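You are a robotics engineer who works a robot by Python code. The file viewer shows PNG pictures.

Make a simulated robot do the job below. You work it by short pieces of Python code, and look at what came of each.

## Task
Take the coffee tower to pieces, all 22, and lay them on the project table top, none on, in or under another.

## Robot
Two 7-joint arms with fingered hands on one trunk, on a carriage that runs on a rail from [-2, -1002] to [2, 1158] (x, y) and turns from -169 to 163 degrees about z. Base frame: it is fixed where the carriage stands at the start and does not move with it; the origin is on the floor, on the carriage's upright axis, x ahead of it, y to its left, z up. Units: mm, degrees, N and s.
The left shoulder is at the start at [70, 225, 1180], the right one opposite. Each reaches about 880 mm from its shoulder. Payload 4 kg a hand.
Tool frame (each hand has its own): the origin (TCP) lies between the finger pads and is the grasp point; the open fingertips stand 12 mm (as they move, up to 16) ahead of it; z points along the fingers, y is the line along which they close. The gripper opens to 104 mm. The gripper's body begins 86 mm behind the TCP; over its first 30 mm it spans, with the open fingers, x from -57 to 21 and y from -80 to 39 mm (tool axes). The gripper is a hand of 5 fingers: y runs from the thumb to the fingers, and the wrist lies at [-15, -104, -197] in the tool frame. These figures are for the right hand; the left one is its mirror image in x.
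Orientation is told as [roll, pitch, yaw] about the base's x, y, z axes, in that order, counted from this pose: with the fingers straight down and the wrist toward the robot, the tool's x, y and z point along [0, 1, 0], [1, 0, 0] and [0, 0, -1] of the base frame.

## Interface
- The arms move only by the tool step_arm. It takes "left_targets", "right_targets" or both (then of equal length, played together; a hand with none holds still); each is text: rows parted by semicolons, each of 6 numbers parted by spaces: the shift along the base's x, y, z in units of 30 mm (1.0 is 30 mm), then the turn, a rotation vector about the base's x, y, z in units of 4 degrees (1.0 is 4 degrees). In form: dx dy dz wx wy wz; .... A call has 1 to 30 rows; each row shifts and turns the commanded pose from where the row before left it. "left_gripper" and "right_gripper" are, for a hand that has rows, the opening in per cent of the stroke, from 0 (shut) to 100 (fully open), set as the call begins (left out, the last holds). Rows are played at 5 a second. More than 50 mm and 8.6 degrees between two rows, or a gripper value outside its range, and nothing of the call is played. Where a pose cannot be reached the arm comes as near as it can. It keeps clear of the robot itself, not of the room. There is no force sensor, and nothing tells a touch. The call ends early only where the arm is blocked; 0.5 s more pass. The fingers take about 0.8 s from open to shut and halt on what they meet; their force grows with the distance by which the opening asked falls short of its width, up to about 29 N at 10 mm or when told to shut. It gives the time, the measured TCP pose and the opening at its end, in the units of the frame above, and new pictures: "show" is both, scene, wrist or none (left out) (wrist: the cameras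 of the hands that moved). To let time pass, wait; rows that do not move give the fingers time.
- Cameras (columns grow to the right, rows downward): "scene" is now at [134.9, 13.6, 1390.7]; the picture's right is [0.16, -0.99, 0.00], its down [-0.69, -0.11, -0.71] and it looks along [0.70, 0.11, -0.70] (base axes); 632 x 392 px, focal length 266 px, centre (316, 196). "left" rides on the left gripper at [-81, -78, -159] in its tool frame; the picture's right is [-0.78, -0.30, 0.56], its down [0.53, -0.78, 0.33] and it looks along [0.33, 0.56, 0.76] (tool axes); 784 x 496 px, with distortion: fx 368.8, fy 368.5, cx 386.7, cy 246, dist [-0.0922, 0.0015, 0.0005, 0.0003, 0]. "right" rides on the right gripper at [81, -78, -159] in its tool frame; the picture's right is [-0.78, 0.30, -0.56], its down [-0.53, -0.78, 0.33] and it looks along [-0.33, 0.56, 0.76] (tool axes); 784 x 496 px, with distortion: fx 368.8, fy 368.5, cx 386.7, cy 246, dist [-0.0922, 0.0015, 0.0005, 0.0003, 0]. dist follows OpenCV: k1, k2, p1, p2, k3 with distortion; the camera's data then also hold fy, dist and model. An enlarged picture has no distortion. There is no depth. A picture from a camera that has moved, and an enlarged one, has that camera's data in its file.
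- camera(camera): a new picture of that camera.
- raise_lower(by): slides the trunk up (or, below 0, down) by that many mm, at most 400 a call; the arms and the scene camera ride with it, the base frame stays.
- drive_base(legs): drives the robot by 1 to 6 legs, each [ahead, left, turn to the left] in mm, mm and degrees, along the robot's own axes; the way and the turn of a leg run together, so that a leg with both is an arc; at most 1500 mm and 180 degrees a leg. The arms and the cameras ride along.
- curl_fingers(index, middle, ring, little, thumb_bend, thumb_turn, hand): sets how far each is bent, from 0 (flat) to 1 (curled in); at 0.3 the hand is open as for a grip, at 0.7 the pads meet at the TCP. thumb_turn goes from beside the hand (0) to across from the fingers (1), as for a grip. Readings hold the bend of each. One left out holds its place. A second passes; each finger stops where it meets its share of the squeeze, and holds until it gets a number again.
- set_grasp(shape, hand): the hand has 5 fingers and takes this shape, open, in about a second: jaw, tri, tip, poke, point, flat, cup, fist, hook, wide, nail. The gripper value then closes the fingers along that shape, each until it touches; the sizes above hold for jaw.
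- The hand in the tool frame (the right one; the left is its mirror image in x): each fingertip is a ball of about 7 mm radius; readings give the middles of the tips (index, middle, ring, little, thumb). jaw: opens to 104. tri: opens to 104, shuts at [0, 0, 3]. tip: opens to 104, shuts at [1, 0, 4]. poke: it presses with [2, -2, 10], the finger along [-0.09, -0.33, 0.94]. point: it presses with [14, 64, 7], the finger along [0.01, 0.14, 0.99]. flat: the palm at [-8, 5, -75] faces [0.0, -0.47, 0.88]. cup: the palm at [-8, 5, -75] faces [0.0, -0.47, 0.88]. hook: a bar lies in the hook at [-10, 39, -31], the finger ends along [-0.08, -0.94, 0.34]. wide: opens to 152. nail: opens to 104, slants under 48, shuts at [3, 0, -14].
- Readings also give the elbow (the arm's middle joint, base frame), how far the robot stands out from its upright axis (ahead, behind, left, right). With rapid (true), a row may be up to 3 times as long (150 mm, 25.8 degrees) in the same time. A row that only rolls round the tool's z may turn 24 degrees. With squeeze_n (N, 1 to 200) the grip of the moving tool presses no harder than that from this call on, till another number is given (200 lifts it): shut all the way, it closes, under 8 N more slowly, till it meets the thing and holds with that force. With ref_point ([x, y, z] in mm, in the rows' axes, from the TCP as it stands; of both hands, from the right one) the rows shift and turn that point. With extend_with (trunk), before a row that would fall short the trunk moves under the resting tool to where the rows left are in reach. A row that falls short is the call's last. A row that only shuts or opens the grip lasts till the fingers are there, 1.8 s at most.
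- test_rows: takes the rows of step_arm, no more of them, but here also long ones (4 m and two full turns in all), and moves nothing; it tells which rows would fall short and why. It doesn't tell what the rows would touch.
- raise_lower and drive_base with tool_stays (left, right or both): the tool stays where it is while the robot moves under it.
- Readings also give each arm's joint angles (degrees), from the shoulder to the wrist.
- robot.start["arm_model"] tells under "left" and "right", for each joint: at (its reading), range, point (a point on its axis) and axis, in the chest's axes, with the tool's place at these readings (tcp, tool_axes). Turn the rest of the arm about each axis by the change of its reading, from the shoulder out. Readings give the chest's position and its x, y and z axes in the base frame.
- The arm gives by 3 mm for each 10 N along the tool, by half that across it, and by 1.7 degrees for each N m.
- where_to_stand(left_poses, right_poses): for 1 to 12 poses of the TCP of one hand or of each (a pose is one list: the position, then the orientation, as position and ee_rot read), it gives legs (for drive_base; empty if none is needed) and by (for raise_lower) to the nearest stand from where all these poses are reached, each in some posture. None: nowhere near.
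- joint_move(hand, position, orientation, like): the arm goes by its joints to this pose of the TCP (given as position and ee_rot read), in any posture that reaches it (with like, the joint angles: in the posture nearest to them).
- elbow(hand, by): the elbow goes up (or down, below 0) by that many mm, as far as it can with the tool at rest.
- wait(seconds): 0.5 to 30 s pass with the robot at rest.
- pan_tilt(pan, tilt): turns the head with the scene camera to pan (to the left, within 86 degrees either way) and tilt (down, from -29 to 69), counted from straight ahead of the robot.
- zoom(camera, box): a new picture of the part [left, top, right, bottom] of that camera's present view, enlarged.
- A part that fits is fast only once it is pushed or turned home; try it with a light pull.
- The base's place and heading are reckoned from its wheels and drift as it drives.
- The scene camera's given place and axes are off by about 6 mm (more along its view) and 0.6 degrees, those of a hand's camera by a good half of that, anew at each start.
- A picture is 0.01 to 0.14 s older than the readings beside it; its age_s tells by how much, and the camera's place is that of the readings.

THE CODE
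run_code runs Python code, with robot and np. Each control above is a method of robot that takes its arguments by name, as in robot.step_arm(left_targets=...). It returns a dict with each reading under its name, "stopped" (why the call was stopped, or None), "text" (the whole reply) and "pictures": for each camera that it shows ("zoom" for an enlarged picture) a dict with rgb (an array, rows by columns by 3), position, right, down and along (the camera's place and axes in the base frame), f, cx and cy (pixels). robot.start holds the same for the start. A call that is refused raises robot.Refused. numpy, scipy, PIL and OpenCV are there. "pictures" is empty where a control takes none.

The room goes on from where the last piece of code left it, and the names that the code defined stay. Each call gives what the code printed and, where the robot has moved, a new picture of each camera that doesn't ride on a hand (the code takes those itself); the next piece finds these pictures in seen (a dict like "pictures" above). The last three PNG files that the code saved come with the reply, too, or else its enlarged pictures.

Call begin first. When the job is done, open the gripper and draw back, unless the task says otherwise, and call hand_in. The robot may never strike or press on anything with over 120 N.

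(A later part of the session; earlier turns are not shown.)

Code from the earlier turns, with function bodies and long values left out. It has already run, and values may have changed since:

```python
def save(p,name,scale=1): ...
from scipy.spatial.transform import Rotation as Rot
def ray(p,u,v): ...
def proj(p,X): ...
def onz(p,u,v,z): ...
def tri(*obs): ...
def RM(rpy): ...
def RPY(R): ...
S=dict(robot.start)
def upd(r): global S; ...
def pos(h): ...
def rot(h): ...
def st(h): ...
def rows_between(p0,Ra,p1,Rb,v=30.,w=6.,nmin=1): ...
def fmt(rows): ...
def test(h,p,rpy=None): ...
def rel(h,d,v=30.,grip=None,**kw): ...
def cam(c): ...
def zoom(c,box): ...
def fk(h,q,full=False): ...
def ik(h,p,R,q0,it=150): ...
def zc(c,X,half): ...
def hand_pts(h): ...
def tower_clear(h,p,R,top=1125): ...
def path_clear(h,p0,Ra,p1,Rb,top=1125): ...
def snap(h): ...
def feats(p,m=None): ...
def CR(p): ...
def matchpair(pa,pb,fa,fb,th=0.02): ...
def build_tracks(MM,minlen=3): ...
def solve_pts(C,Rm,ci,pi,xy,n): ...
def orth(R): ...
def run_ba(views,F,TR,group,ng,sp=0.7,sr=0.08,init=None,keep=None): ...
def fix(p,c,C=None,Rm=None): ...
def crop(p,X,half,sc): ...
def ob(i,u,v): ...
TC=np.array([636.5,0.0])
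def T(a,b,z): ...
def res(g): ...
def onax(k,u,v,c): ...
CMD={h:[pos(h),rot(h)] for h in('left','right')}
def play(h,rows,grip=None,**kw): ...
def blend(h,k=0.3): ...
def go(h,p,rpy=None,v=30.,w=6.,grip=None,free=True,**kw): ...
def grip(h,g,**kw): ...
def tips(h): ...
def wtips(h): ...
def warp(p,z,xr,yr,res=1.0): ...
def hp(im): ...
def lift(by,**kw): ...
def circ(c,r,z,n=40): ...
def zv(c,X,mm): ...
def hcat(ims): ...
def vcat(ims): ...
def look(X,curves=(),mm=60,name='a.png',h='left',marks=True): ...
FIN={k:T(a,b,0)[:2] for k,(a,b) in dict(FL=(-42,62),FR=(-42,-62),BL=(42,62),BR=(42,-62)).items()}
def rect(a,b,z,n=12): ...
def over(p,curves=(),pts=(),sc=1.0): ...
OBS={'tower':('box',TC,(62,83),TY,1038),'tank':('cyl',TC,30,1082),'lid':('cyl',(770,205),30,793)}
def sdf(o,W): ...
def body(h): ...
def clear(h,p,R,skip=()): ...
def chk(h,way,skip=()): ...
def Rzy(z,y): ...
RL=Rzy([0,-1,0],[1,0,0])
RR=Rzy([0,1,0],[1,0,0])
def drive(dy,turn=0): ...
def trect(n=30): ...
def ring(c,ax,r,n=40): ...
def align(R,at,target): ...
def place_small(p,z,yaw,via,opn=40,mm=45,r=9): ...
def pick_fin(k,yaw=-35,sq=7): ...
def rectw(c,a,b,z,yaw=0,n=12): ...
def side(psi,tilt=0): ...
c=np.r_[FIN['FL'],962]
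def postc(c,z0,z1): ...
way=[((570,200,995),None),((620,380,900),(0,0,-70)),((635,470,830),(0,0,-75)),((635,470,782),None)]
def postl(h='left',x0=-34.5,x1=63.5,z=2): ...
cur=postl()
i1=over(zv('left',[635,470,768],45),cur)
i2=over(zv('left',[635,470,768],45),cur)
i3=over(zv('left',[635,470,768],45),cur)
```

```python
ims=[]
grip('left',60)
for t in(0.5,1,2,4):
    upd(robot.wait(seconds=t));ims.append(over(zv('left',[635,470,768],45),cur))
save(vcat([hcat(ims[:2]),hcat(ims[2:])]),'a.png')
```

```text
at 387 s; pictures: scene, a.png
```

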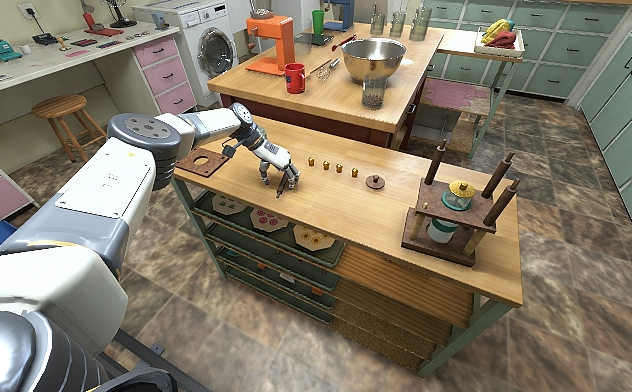

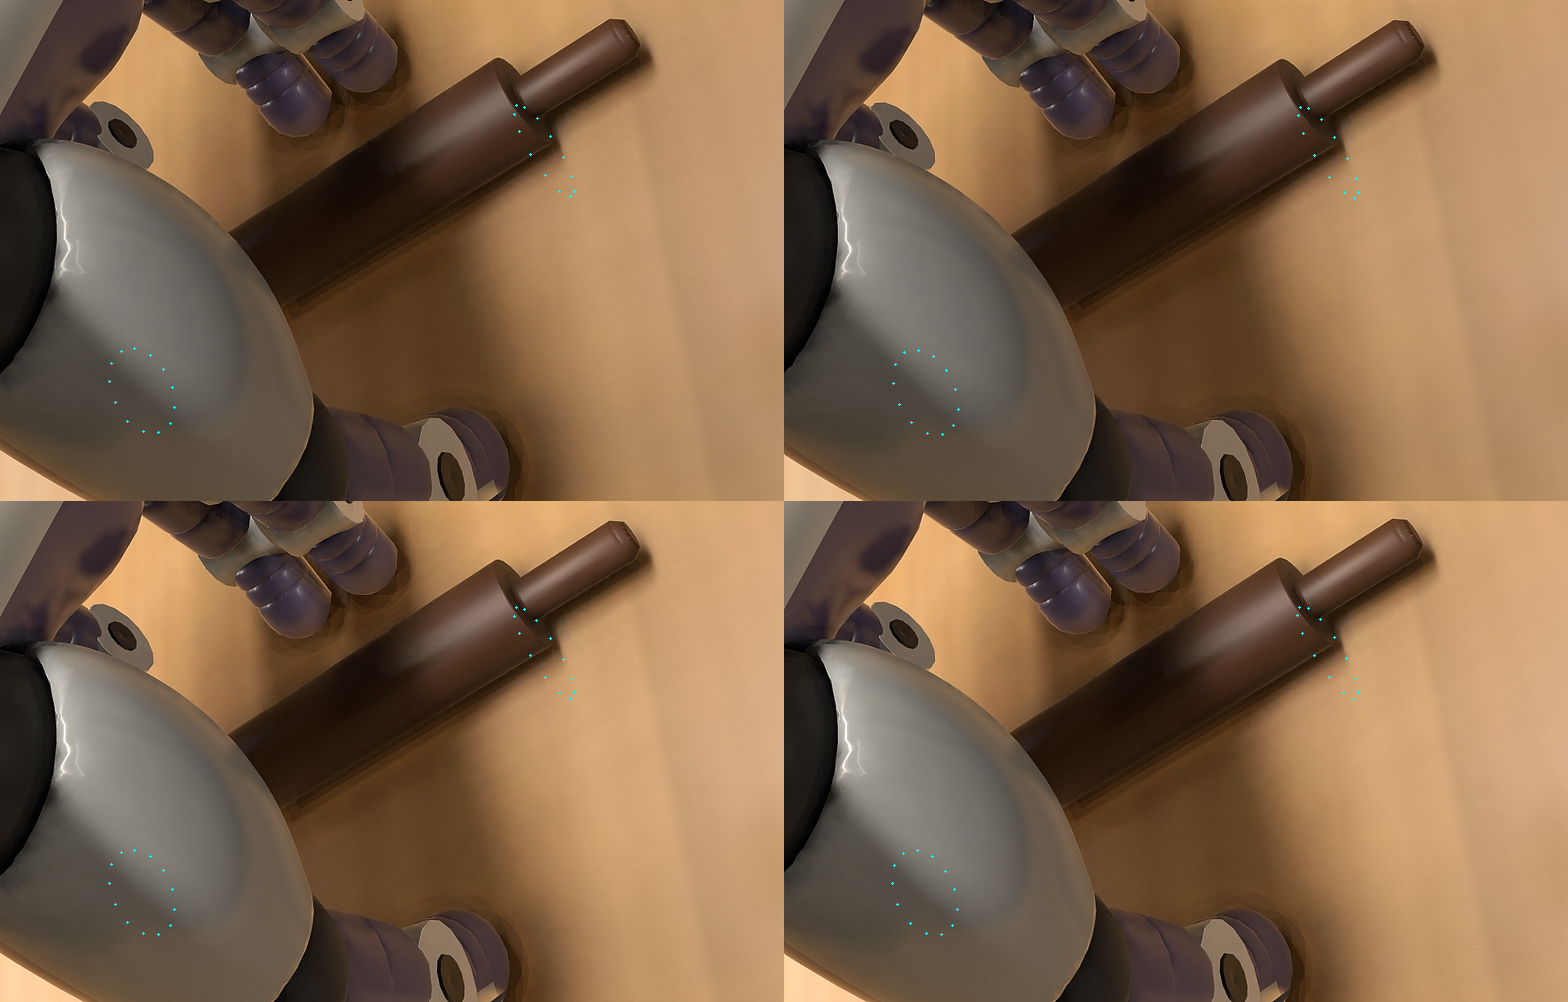

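```python
_go=go
def go(h,p,rpy=None,**kw):
    r=_go(h,p,rpy,**kw)
    if r.get('stopped') or np.linalg.norm(pos(h)-np.array(p))>8: print(r['text'][:500]);raise RuntimeError('move fell short')
    return r
def pick_post(k,z,psi,z0,z1,via,up=35,tilt=0,back=70):
    Rs=side(psi,tilt);c=np.r_[FIN[k],z];d=Rs[:,2]
    way=[(via,Rs),(c-back*d,None),(c-2*d,None),(c-2*d+[0,0,up],None)]
    chk('left',way)
    go('left',via,Rs,v=25,w=6,grip=45);go('left',c-back*d,v=20);go('left',c-2*d,v=8);st('left')
    i1=look(c,postc(c,z0,z1),mm=75,name=None)
    grip('left',0,squeeze_n=8);grip('left',None)
    rel('left',[0,0,20],v=2);rel('left',[0,0,up-20],v=5);print(S['left_finger_gap'],tips('left')[[0,1,4]].tolist())
    i2=look(c+[0,0,10],postc(c,z0+up,z1+up),mm=90,name=None)
    return vcat([i1,i2])
go('left',[635,470,840],v=12)
go('left',[620,370,920],[0,0,-70])
upd(robot.pan_tilt(pan=5,tilt=42))
save(pick_post('BL',962,-65,898.5,996.5,(590,260,970)),'a.png')
```

```text
[590. 260. 970.] [-90.   0.  25.] clear 154 table ik 0.0 margin 31 [ 10.3  44.6 -15.7 112.9  51.9 -15.1  85.9]
[643.9 128.5 962. ] [-90.   0.  25.] clear 78 tower ik 0.0 margin 38 [ 19.2  14.9 -18.4 104.3  33.2 -27.5  80.1]
[672.7  66.9 962. ] [-90.   0.  25.] clear 18 tower ik 0.0 margin 31 [ 25.2   8.2 -24.2  96.3  21.6 -25.6  87.5]
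[672.7  66.9 997. ] [-90.   0.  25.] clear 18 tower ik 0.0 margin 32 [ 28.2   8.8 -24.6  99.2  19.6 -30.6  91.9]
left p [671.2  66.4 961.5] rpy [-90.    0.1  25.2] gap 47.6 J [ 24.4   6.3 -22.4  96.4  23.  -26.3  84. ] chest [  -1.2   61.5 1123.3]
13.3 [[-8.0, 10.3, 3.7], [8.9, 11.6, 3.8], [0.0, -16.7, 2.4]]
at 406 s; pictures: scene, a.png
```

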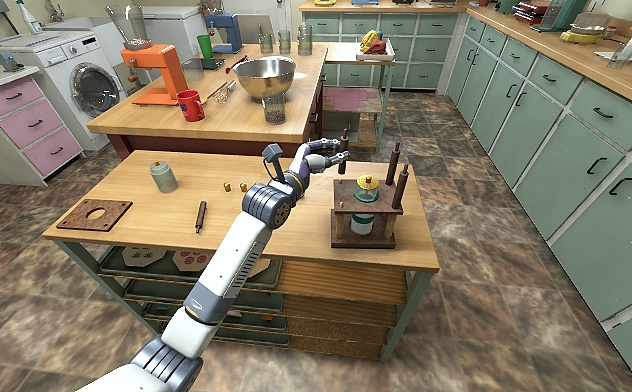

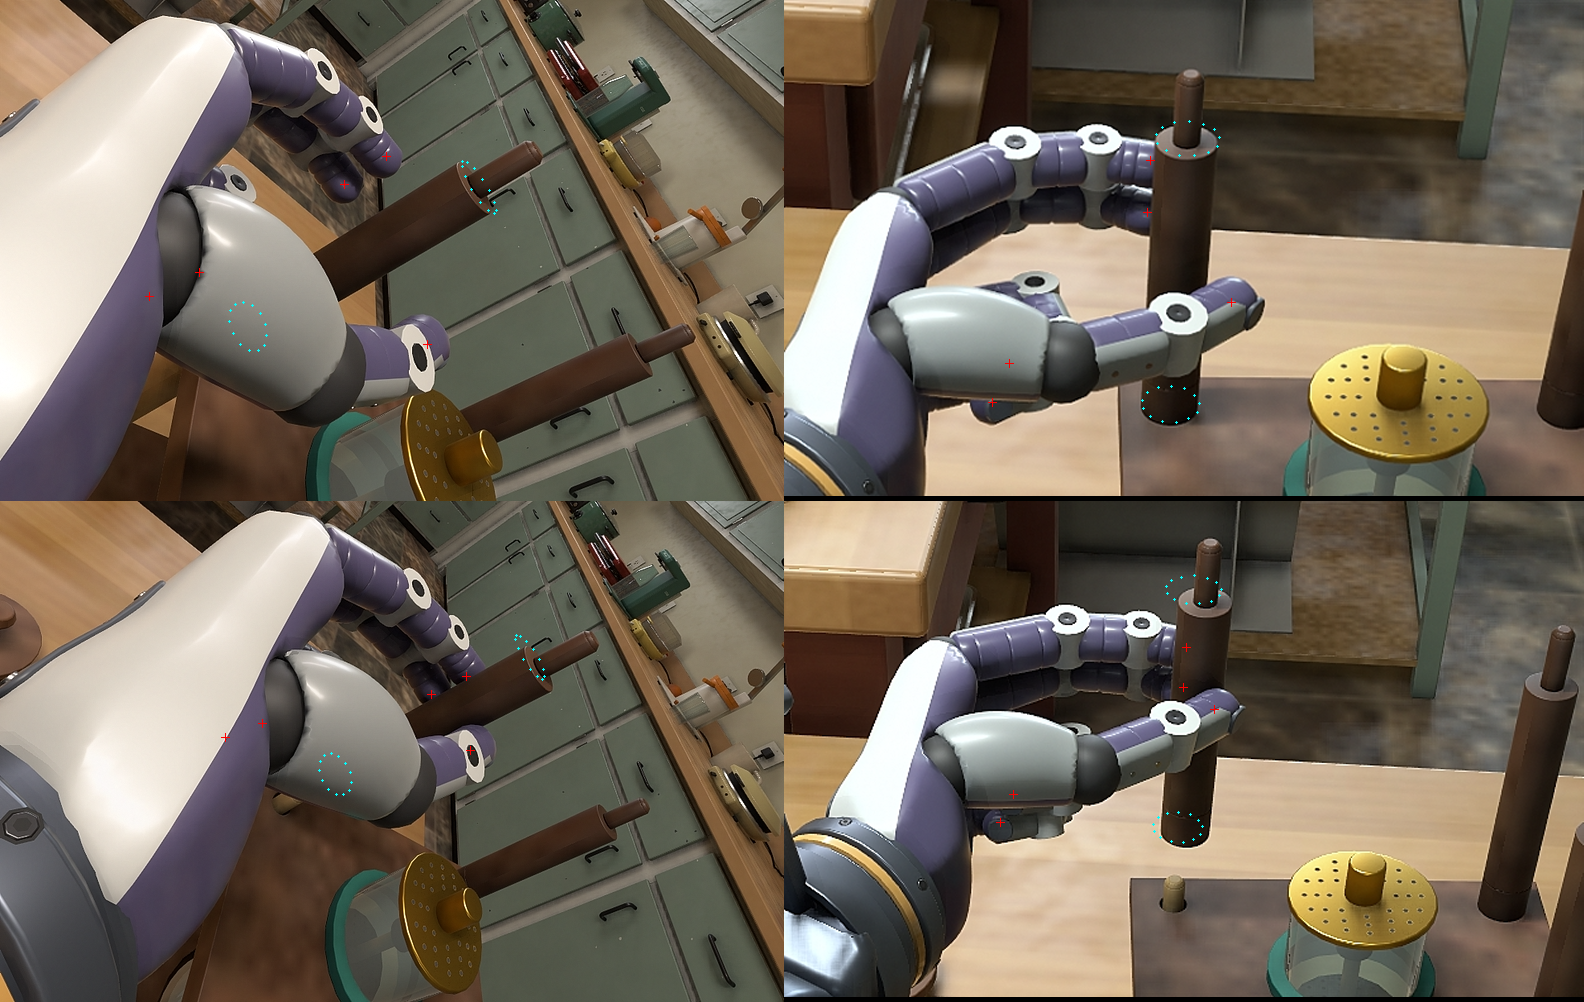

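```python
del OBS['uBL']
P=CMD['left'][0].copy()
i1=over(zv('left',P,50),postl())
upd(robot.wait(seconds=1.5));print(S['left_finger_gap'],tips('left')[[0,1,4]].tolist())
i2=over(zv('left',P,50),postl())
go('left',(650,200,985),v=15,free=False)
i3=over(zv('left',CMD['left'][0],50),postl());print(S['left_finger_gap'],tips('left')[[0,1,4]].tolist())
save(vcat([hcat([i1,i2]),i3]),'a.png')
```

```text
13.3 [[-8.0, 10.3, 3.7], [8.9, 11.6, 3.8], [0.0, -16.7, 2.4]]
13.3 [[-8.0, 10.3, 3.7], [8.9, 11.6, 3.8], [0.0, -16.7, 2.4]]
at 410 s; pictures: scene, a.png
```

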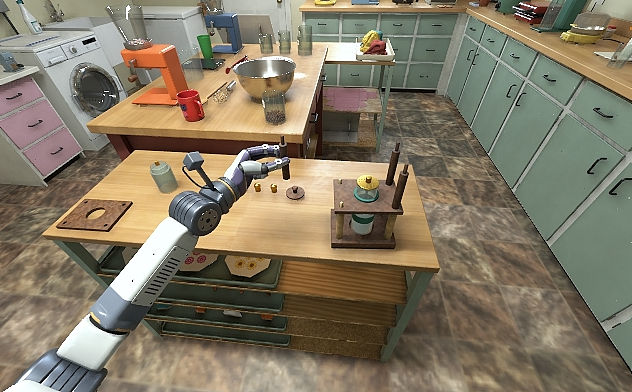

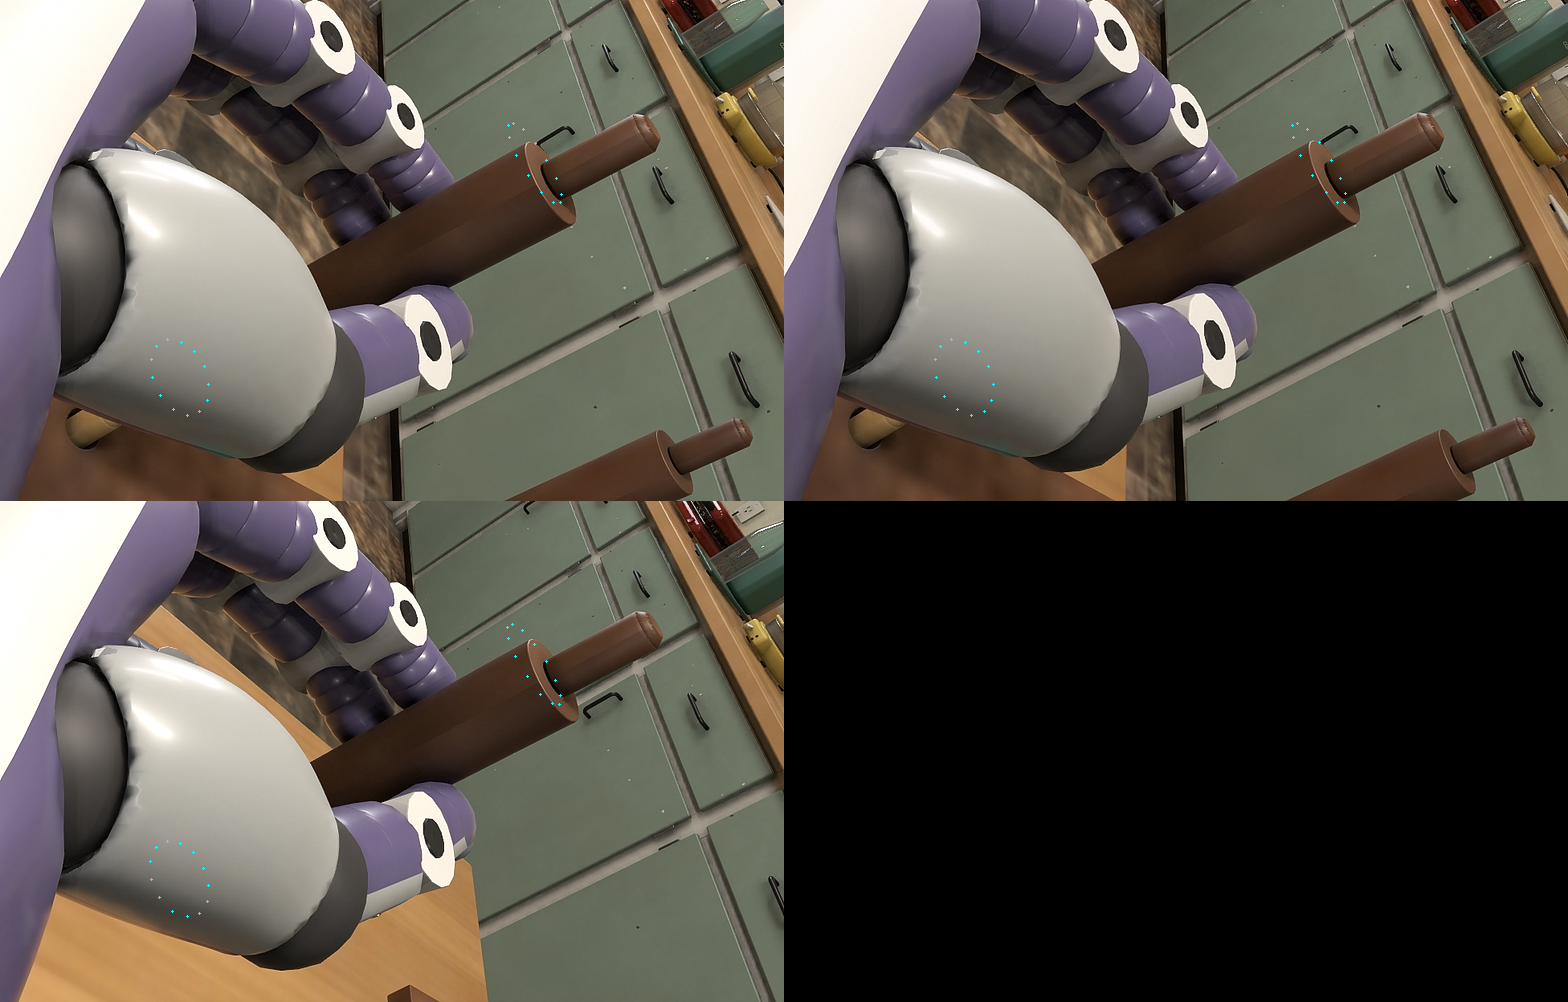

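```python
def lay_post(y,z=771,x=635,yaw=-75,x0=-34.5,x1=63.5,via=(620,330,900)):
    way=[(via,(0,0,yaw+5)),((x,y,830),(0,0,yaw)),((x,y,782),None)]
    chk('left',way)
    for P,e in way: go('left',P,e,v=20,w=5,free=False)
    print(S['left_finger_gap'],tips('left')[[0,1,4]].tolist())
    i0=over(zv('left',[x,y,775],55),postl(x0=x0,x1=x1))
    go('left',[x,y,z],v=2,free=False);st('left');cur=postl(x0=x0,x1=x1)
    grip('left',21);upd(robot.wait(seconds=1.5))
    grip('left',27);upd(robot.wait(seconds=1.5))
    i1=over(zv('left',[x,y,768],55),cur)
    grip('left',38);upd(robot.wait(seconds=1.5))
    i2=over(zv('left',[x,y,768],55),cur)
    go('left',[x,y,790],v=5);go('left',[x,y,850],v=15)
    i3=over(zv('left',[x,y,768],80),cur)
    return vcat([hcat([i0,i1]),hcat([i2,i3])])
save(lay_post(415,772.5),'a.png')
```

```text
[620. 330. 900.] [  0.   0. -70.] clear 152 tower ik 0.0 margin 48 [ 89.3  49.8 -93.4  73.4 -59.4  62.5 124.3]
[635. 415. 830.] [  0.   0. -75.] clear 104 table ik 0.0 margin 42 [ 76.2  46.4 -81.   51.9 -60.4  73.1 101.6]
[635. 415. 782.] [  0.   0. -75.] clear 56 table ik 0.0 margin 44 [ 70.8  43.7 -78.3  47.4 -61.6  71.2  97.4]
12.7 [[-8.7, 10.8, 4.3], [8.9, 11.2, 3.9], [0.0, -16.7, 2.4]]
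left p [635.6 415.3 773. ] rpy [ -0.1   0.2 -74.8] gap 12.7 J [  86.3   41.3 -119.4   46.5  -27.8   61.4   86.6] chest [  -1.2   61.5 1123.7]
at 430 s; pictures: scene, a.png
```

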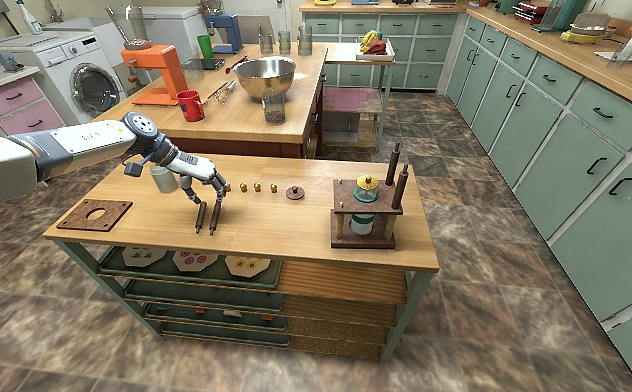

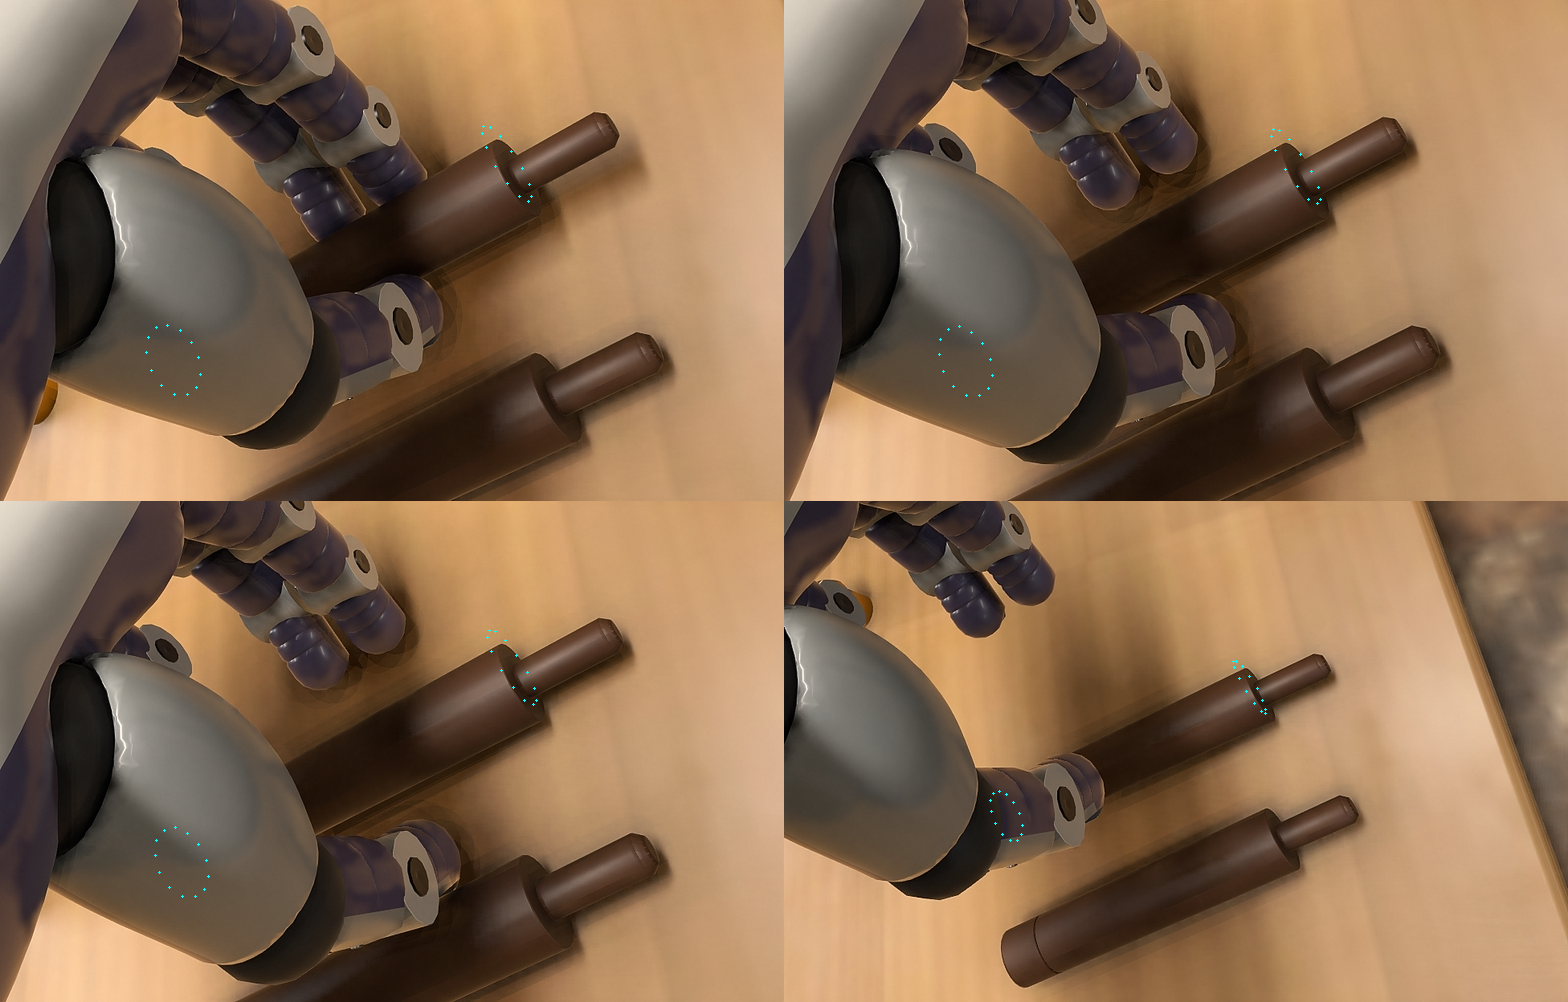

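```python
OBS['posts']=('box',(635,440),(65,45),0,778)
way=[((620,250,1000),(0,0,-30)),((625,100,1060),(0,0,0)),((*TC,1050),None),((*TC,950.5),None)]
chk('left',way,skip=('cup',))
for w_ in way[:3]: go('left',*w_,grip=36)
go('left',[*TC,985],v=15);st('left')
upd(robot.pan_tilt(pan=-3,tilt=42))
look([*TC,945],[circ(TC,26,937.5),circ(TC,6.5,952.5,12)],mm=60)
```

```text
[ 620.  250. 1000.] [  0.   0. -30.] clear 105 posts ik 16.8 margin 0 [  89.1   46.5  -75.9   93.5 -100.1   67.8  172. ]
[ 625.  100. 1060.] [0. 0. 0.] clear 172 uFR ik 49.8 margin 0 [  61.1  -12.4  -16.8   91.8 -164.   114.1  172. ]
[ 636.5    0.  1050. ] [0. 0. 0.] clear 95 uFR ik 65.4 margin 0 [  62.8  -20.9  -22.4   81.  -164.   105.7  172. ]
[636.5   0.  950.5] [0. 0. 0.] clear 37 uFR ik 89.7 margin 0 [  47.8  -19.4  -25.1   87.6 -164.    96.9  172. ]
time_s: 435.5
left_position: [622.9, 209.7, 1015.0]
left_ee_rot: [0.0, -0.1, -22.5]
left_finger_gap: 37.4
left_shape: tri
left_bend: [0.55, 0.55, 0.95, 0.96, 0.56, 1.0]
left_fingertips: [[-8.5, 26.1, 4.5], [8.8, 25.7, 3.7], [25.5, -7.6, -55.8], [35.7, -7.7, -61.5], [0.0, -27.4, 3.3]]
left_joint angles: [55.1, -0.4, -4.8, 95.2, -163.5, 113.5, 172.5]
left_elbow: [354.9, 287.8, 946.9]
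left hand out of reach, approached as far as the arm can: row 2 (row 2: joint 5, 6, 7 at its end (1 is at the shoul
Traceback (most recent call last):
  File "code58", line 5, in <module>
    for w_ in way[:3]: go('left',*w_,grip=36)
                       ~~^^^^^^^^^^^^^^^^^^^^
  File "code55", line 5, in go
    if r.get('stopped') or np.linalg.norm(pos(h)-np.array(p))>8: print(r['text'][:500]);raise RuntimeError('move fell short')
                                                                                        ^^^^^^^^^^^^^^^^^^^^^^^^^^^^^^^^^^^^^
RuntimeError: move fell short
at 435 s; pictures: scene
```

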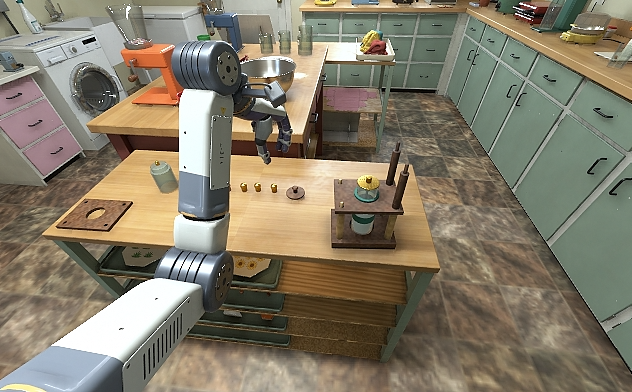

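```python
CMD['left']=[pos('left'),rot('left')]
go('left',[600,360,1040],[0,0,-40]);st('left')
def jmove(h,P,e,like):
    r=upd(robot.joint_move(hand=h,position=[float(x) for x in P],orientation=[float(x) for x in e],like=[float(x) for x in like]))
    CMD[h]=[np.array(P,float),RM(e)];blend(h);st(h);return r
q,_,_,_=ik('left',np.array([600,360,1080])-S['chest position'],RM([0,0,-30]),[100,45,-80,90,85,-75,15]);print(q)
jmove('left',[600,360,1080],[0,0,-30],q)
```

```text
left p [ 601.2  360.2 1041.4] rpy [  0.2  -0.2 -39.7] gap 37.4 J [  59.3   28.7   -6.6   88.6 -124.1  110.6  160.8] chest [   0.    62.9 1123.9]
[ 95.7  58.8 -71.4  90.8  91.6 -76.4   3. ]
left p [ 598.6  359.9 1079.1] rpy [  0.    0.1 -30.2] gap 37.5 J [ 98.1  57.7 -74.4  89.5  93.1 -75.5   2.3] chest [  -0.    61.3 1120.2]
at 444 s; pictures: scene
```

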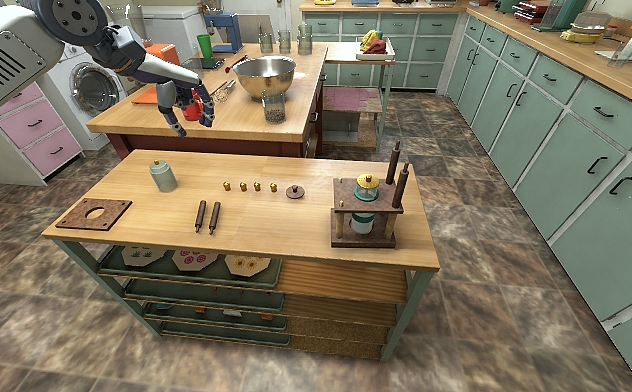

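```python
def feasible(h,way):
    p0,Ra=CMD[h];rows=[]
    for P,e in way:
        Rb=Ra if e is None else (RM(e) if np.ndim(e)==1 else e)
        rows+=rows_between(p0,Ra,P,Rb,v=70,w=14);p0,Ra=np.array(P,float),Rb
    t=robot.test_rows(**{h+'_targets':fmt(rows[:30])})['text']
    if not t.startswith('every row'): print(t[:400]);raise RuntimeError('not in reach')
_chk=chk
def chk(h,way,skip=()):
    _chk(h,way,skip);feasible(h,way)
way=[((625,100,1070),(0,0,0)),((*TC,1050),None),((*TC,950.5),None)]
chk('left',way,skip=('cup',))
for w_ in way[:2]: go('left',*w_,grip=36)
go('left',[*TC,985],v=15);st('left')
upd(robot.pan_tilt(pan=-3,tilt=42))
look([*TC,945],[circ(TC,26,937.5),circ(TC,6.5,952.5,12)],mm=60)
```

```text
[ 625.  100. 1070.] [0. 0. 0.] clear 178 uFR ik 0.0 margin 33 [108.   21.1 -89.9  86.7  72.8 -81.8  66. ]
[ 636.5    0.  1050. ] [0. 0. 0.] clear 95 uFR ik 0.0 margin 28 [105.8   5.  -90.6  73.1  70.5 -81.2  68.9]
[636.5   0.  950.5] [0. 0. 0.] clear 37 uFR ik 0.0 margin 29 [ 93.7   6.2 -90.4  77.4  58.3 -79.   73.6]
left p [636.7   0.8 984.2] rpy [-0.1 -0.1  0. ] gap 37.5 J [ 96.2   6.3 -88.7  77.1  60.6 -80.8  72. ] chest [   0.4   61.2 1123.6]
at 450 s; pictures: scene, a.png
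```

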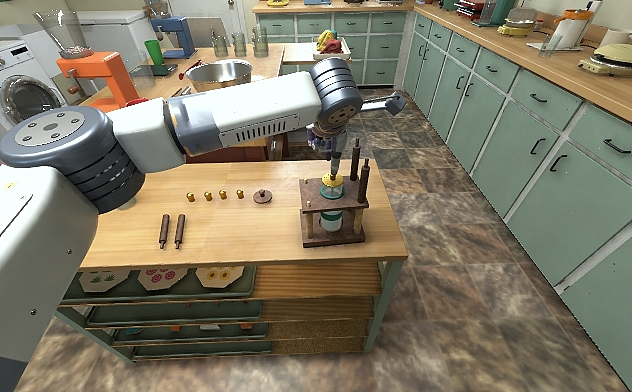

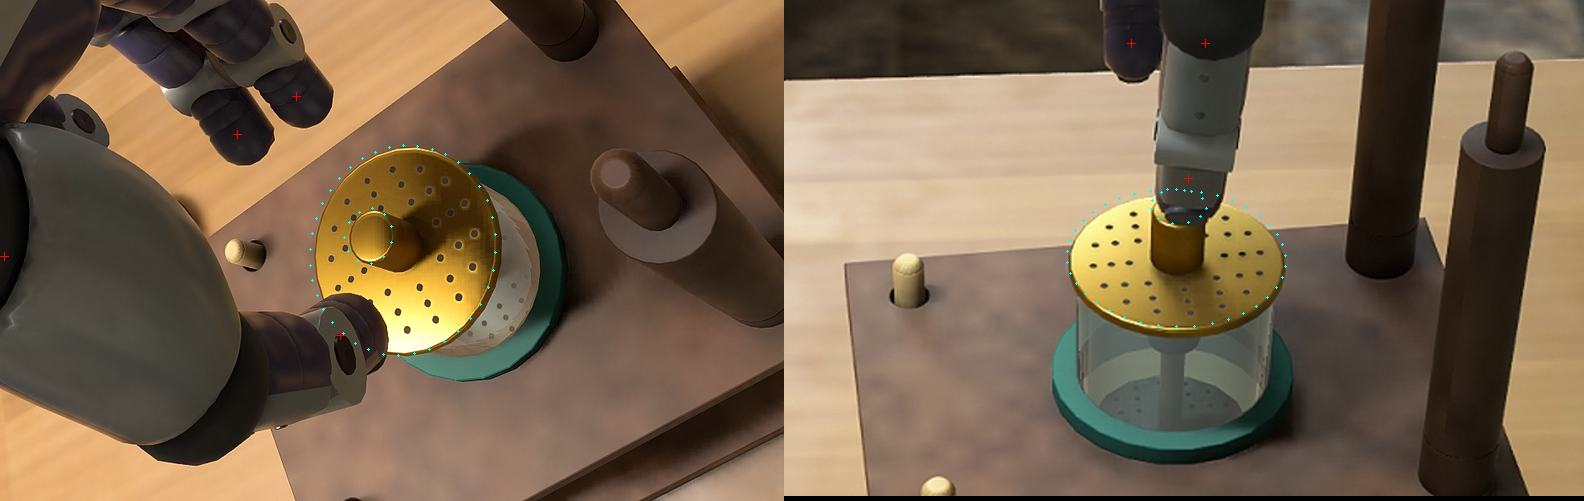

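```python
c0=np.array([636.0,-0.3])
go('left',[*c0,951],v=6);st('left')
grip('left',0,squeeze_n=7);grip('left',None);print(S['left_finger_gap'],tips('left')[[0,1,4]].tolist())
rel('left',[0,0,10],v=2);rel('left',[0,0,25],v=5);print(S['left_finger_gap'],tips('left')[[0,1,4]].tolist())
look([*TC,945],mm=60)
```

```text
left p [635.6   1.5 952.1] rpy [-0.1 -0.1  0. ] gap 37.5 J [ 93.6   6.5 -91.1  77.8  58.3 -78.4  74.1] chest [  -0.3   61.5 1126.2]
4.4 [[-9.1, 9.1, 4.1], [8.8, 8.7, 3.9], [-0.1, -9.7, 3.7]]
4.4 [[-9.1, 9.1, 4.1], [8.8, 8.7, 3.9], [-0.1, -9.7, 3.7]]
at 457 s; pictures: scene, a.png
```

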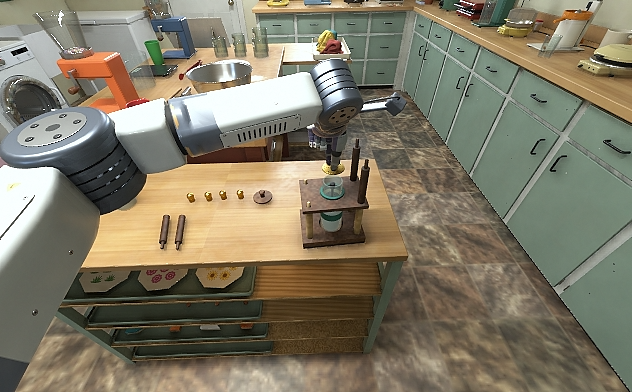

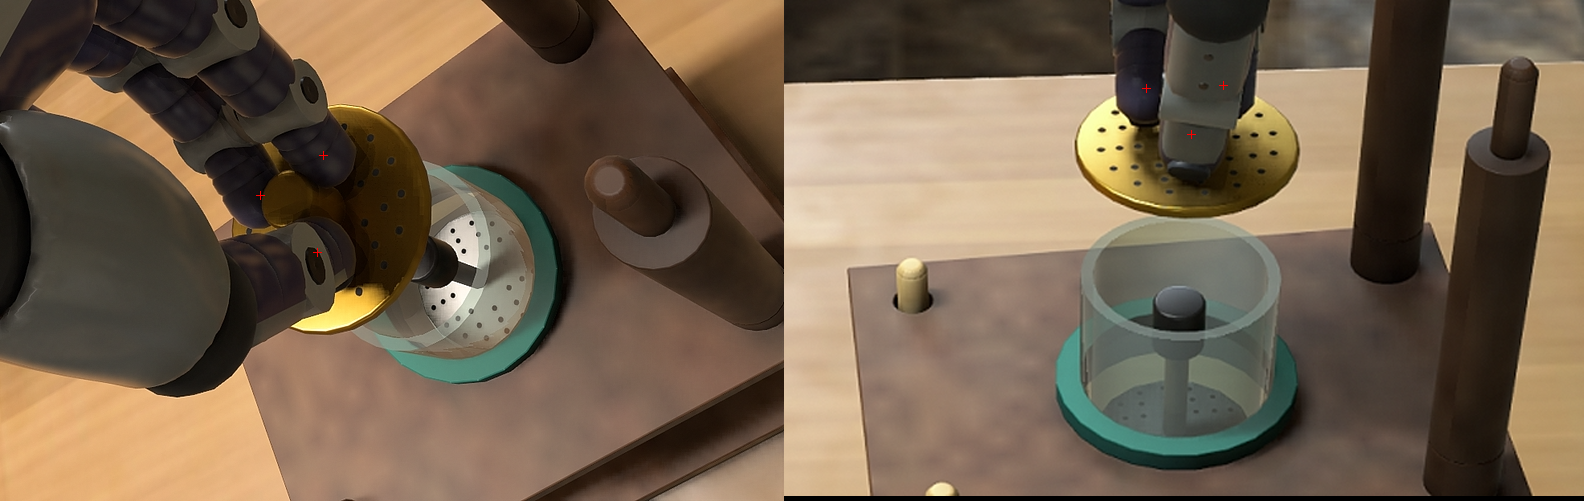

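```python
OBS['cup']=('cyl',TC,30,935)
go('left',[636,120,1010],v=15,free=False)
im=place_small((760,495),780.5,5,(680,320,960),opn=36,mm=55,r=26);save(im,'a.png')
OBS['shower']=('cyl',(760,495),26,782)
```

```text
[680. 320. 960.] [0. 0. 5.] clear 145 tower ik 0.0 margin 43 [ 87.2  44.4 -79.8  85.9  60.6 -72.1  47.7]
[760.  495.  850.5] [0. 0. 5.] clear 63 tank ik 0.0 margin 40 [ 73.2  37.7 -63.4  42.4  65.1 -54.    7. ]
[760.  495.  788.5] [0. 0. 5.] clear 47 tank ik 0.0 margin 34 [ 66.5  33.2 -54.9  35.9  60.  -49.2   2.2]
left p [761.5 493.8 780.6] rpy [-0.1  0.1  5. ] gap 3.3 J [ 74.3  34.6 -82.5  33.4  81.8 -41.6   3.9] chest [  -0.6   60.2 1120.7]
at 469 s; pictures: scene, a.png
```

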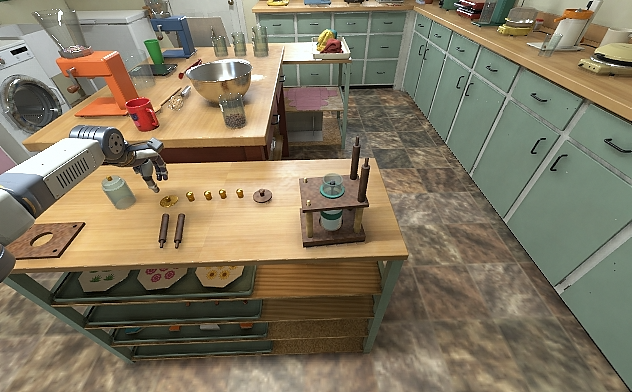

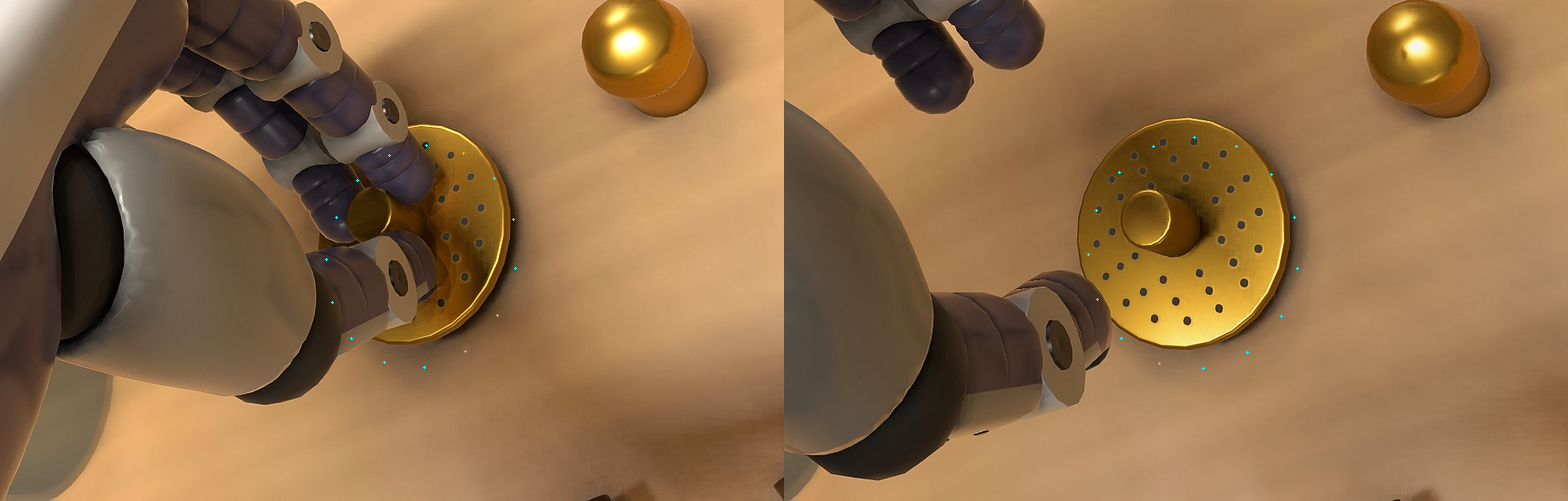

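```python
way=[((660,300,980),(0,0,0)),((630,100,1040),None),((*TC,1010),None)]
chk('left',way)
for w_ in way: go('left',*w_,grip=75)
look([*TC,915],[circ(TC,24,934.5),circ(TC,21,934.5),circ(TC,6.5,926.6,12)],mm=40)
```

```text
[660. 300. 980.] [0. 0. 0.] clear 59 tank ik 0.0 margin 40 [ 87.2  45.2 -76.3  90.4  62.5 -74.7  44.7]
[ 630.  100. 1040.] [0. 0. 0.] clear 161 uFR ik 0.0 margin 34 [103.9  21.5 -89.4  87.6  68.9 -80.9  66.9]
[ 636.5    0.  1010. ] [0. 0. 0.] clear 62 uFR ik 0.0 margin 29 [101.1   5.8 -90.6  75.6  65.8 -80.2  71.1]
at 475 s; pictures: scene, a.png
```

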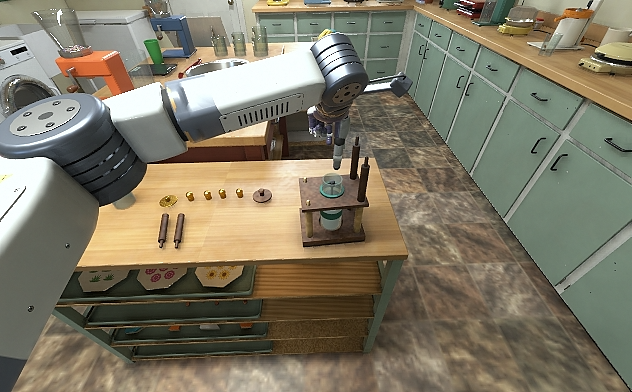

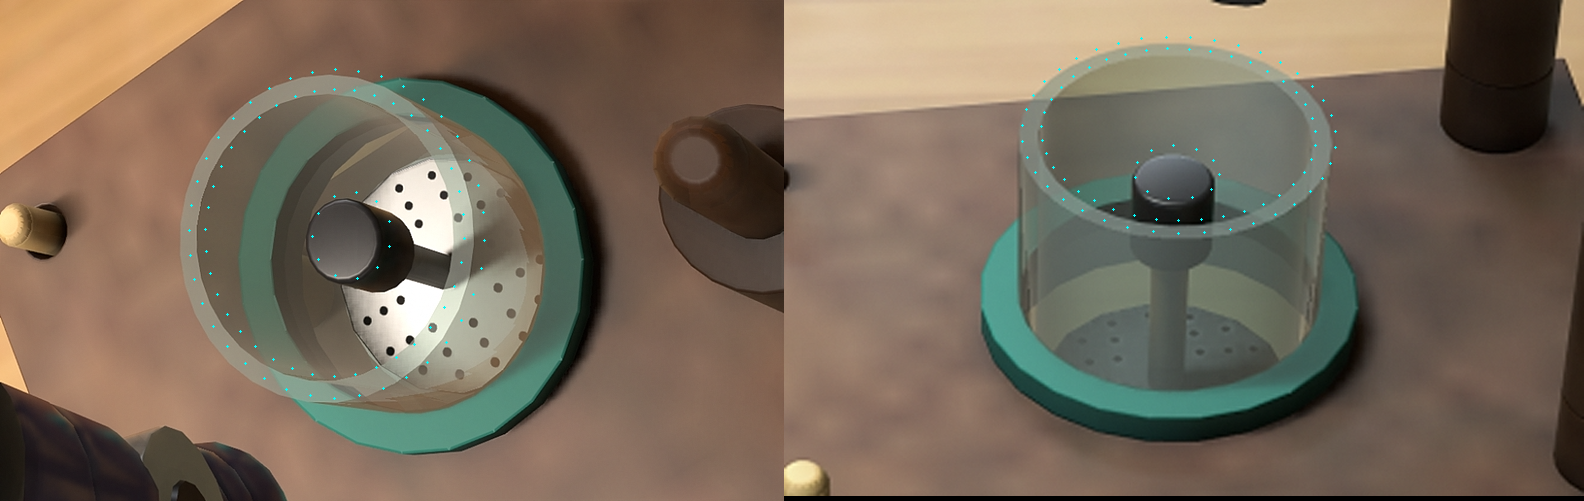

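```python
c0=np.array([636.0,0.3])
chk('left',[((*c0,923),None)],skip=('cup',))
go('left',[*c0,960],v=15,grip=68);go('left',[*c0,923],v=8);st('left')
grip('left',0,squeeze_n=10);grip('left',None);print(S['left_finger_gap'],tips('left')[[0,1,4]].tolist())
rel('left',[0,0,24],v=2);rel('left',[0,0,36],v=6);print(S['left_finger_gap'],tips('left')[[0,1,4]].tolist())
look([*TC,935],mm=70)
```

```text
[636.    0.3 923. ] [ 0.1 -0.   0.1] clear 34 uFR ik 0.0 margin 29 [ 90.    6.3 -89.9  77.8  54.5 -78.7  74.2]
left p [633.8   3.6 923. ] rpy [ 0.1 -0.1  0.1] gap 71.2 J [ 91.6   6.9 -91.9  78.7  56.3 -77.6  75.2] chest [   1.1   60.7 1117.1]
38.5 [[-8.2, 28.5, 4.3], [9.5, 24.7, 4.1], [-0.2, -28.9, 3.5]]
38.4 [[-9.0, 26.9, 3.8], [9.5, 24.7, 4.1], [-0.2, -28.9, 3.5]]
at 485 s; pictures: scene, a.png
```

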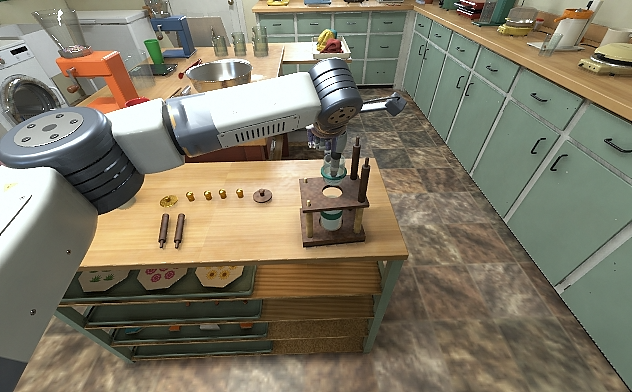

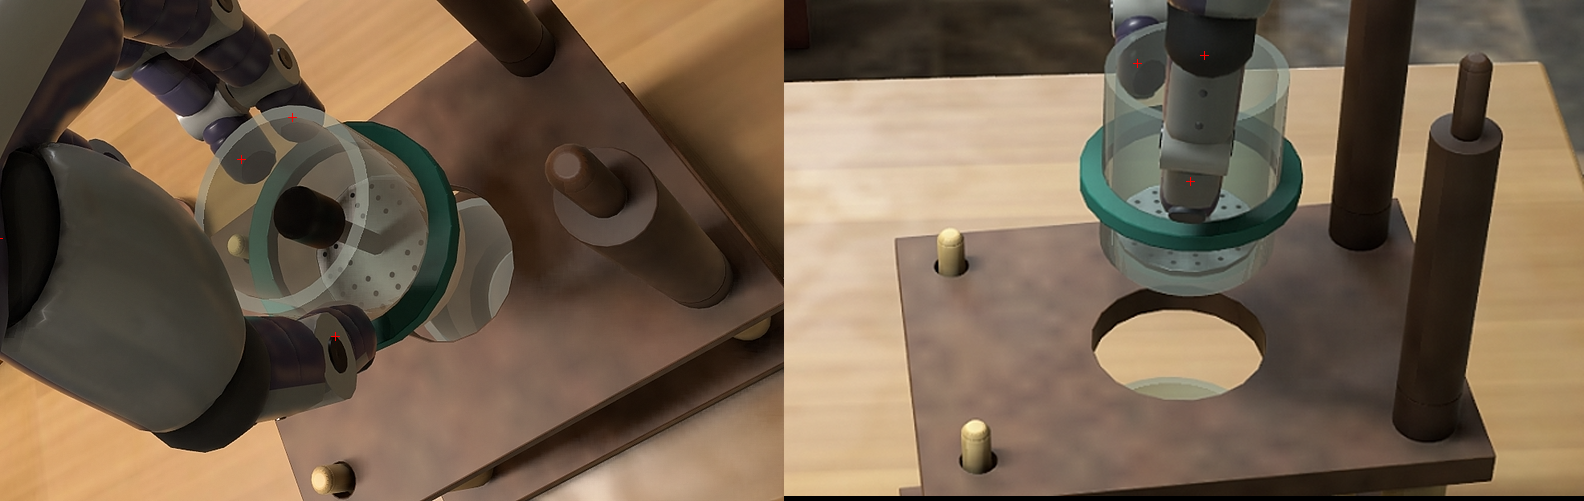

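```python
del OBS['cup']
go('left',[636,130,1000],v=15,free=False);go('left',[600,280,1000],[0,0,-10],v=20,free=False)
drive(740)
upd(robot.pan_tilt(pan=-5,tilt=45))
RLt=Rot.from_rotvec([8,0,0],degrees=True).as_matrix()@RL;print(RLt[:,2])
way=[((620,880,950),(-20,0,-5)),((620,800,880),RLt)]
chk('left',way)
for P,e in way: go('left',P,e,v=20,w=4,free=False)
st('left');print(S['left_finger_gap'],tips('left')[[0,1,4]].tolist())
Rb=Rot.from_rotvec([8,0,0],degrees=True).as_matrix()@Rot.from_rotvec([0,12,0],degrees=True).as_matrix()@RR
way=[((560,520,1100),(0,0,0)),((620,620,960),Rb),((620,690,865),None)]
chk('right',way)
for P,e in way: go('right',P,e,grip=75)
st('right')
def axc(h,zs,rs):
    P,R=CMD[h];return [ring(P+R[:,2]*z,R[:,2],r,24) for z,r in zip(zs,rs)]
cur=axc('left',[-11.5,20,25,45],[24,30,30,24])
a=zv('right',[620,775,877],50);b=zv('scene',[620,775,877],45)
save(hcat([over(a,cur),over(b,cur,sc=496/392)]),'a.png')
```

```text
[0.2, 803.7, 1.7]
[ 0.  -1.  -0.1]
[620. 880. 950.] [-20.   0.  -5.] clear 210 p1 ik 0.0 margin 46 [ 79.7  36.7 -74.4  98.3  62.3 -64.3  63.1]
[620. 800. 880.] [-82.   0.   0.] clear 66 p1 ik 0.0 margin 49 [ 34.6  26.3 -44.8  87.2  94.1 -20.7  32.6]
left p [621.2 802.2 880.6] rpy [-81.9   0.1   0.2] gap 37.8 J [ 43.2  32.3 -59.3  87.4 110.7 -11.   25.8] chest [   1.9  805.5 1118.2]
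37.8 [[-9.0, 26.9, 3.8], [8.9, 24.5, 4.0], [0.7, -29.6, 2.7]]
[ 560.  520. 1100.] [0. 0. 0.] clear 340 tank ik 0.0 margin 32 [ 113.4   63.1  -87.3  107.   -99.3   83.4 -134.5]
[620. 620. 960.] [98.2 11.9  1.7] clear 119 posts ik 0.0 margin 30 [  21.4   33.5   -6.2   89.2  -71.    50.  -142.2]
[620. 690. 865.] [98.2 11.9  1.7] clear 34 table ik 0.0 margin 19 [  17.2   16.1   -2.1   82.4  -81.7   53.3 -153.5]
right p [619.5 691.6 862.9] rpy [98.1 11.7  1.8] gap 77.5 J [  22.4   33.9  -27.2   81.9  -51.6   35.1 -165.4] chest [   1.7  805.  1119.3]
at 508 s; pictures: scene, a.png
```

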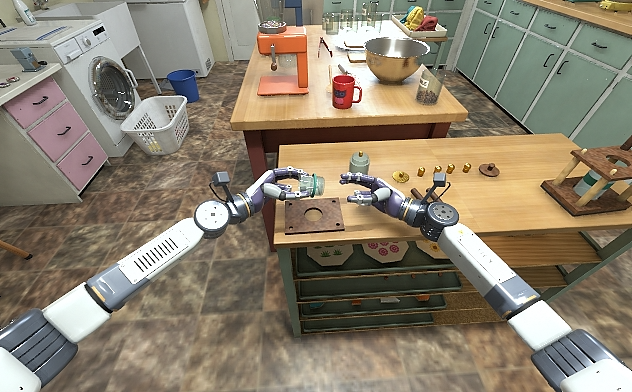

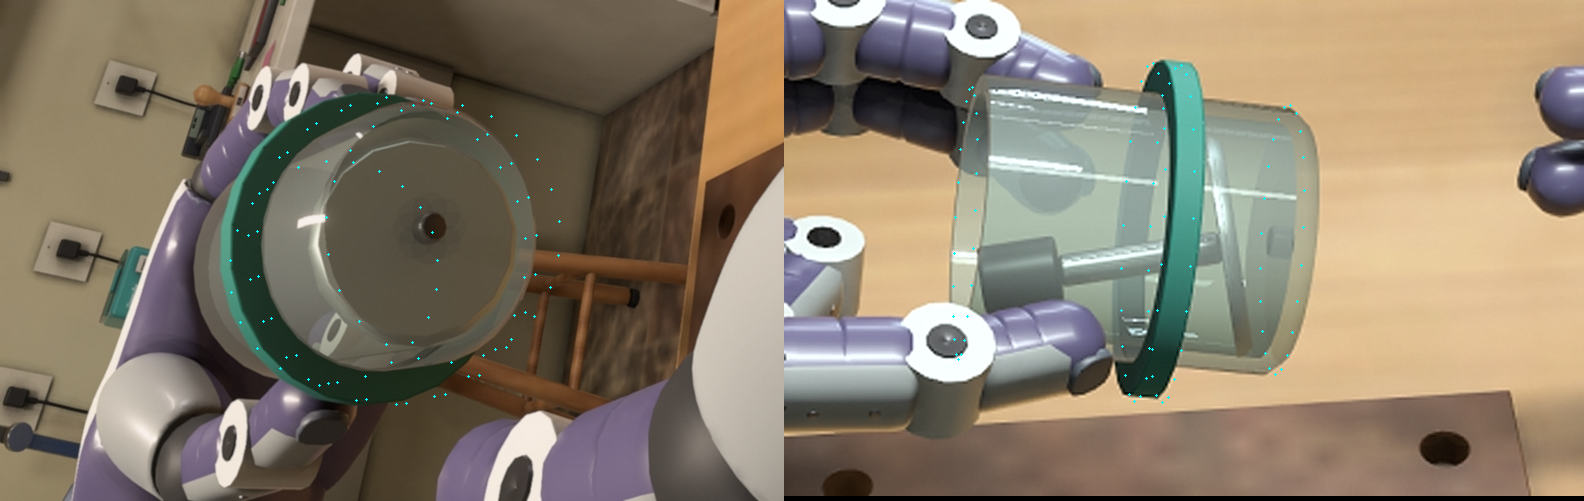

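```python
P,R=CMD['left'];G=P+39.5*R[:,2]+[0,0,1.5];print(G)
go('right',G-30*CMD['right'][1][:,2],v=12,grip=70);go('right',G,v=6,free=False);st('right')
i1=look(G+[0,15,0],mm=50,h='right',name=None)
grip('right',0,squeeze_n=12);grip('right',None);print(S['right_finger_gap'],tips('right')[[0,1,4]].tolist())
i2=look(G+[0,15,0],mm=50,h='right',name=None)
save(vcat([i1,i2]),'a.png')
```

```text
[620.  760.9 876. ]
right p [619.4 762.5 875. ] rpy [97.9 11.7  1.6] gap 74.3 J [  26.1   30.4  -34.9   85.6  -57.9   25.7 -159. ] chest [   1.9  805.2 1119.3]
39.4 [[9.1, 26.4, 3.8], [-9.3, 25.1, 3.5], [0.0, -29.9, 3.3]]
at 514 s; pictures: scene, a.png
```

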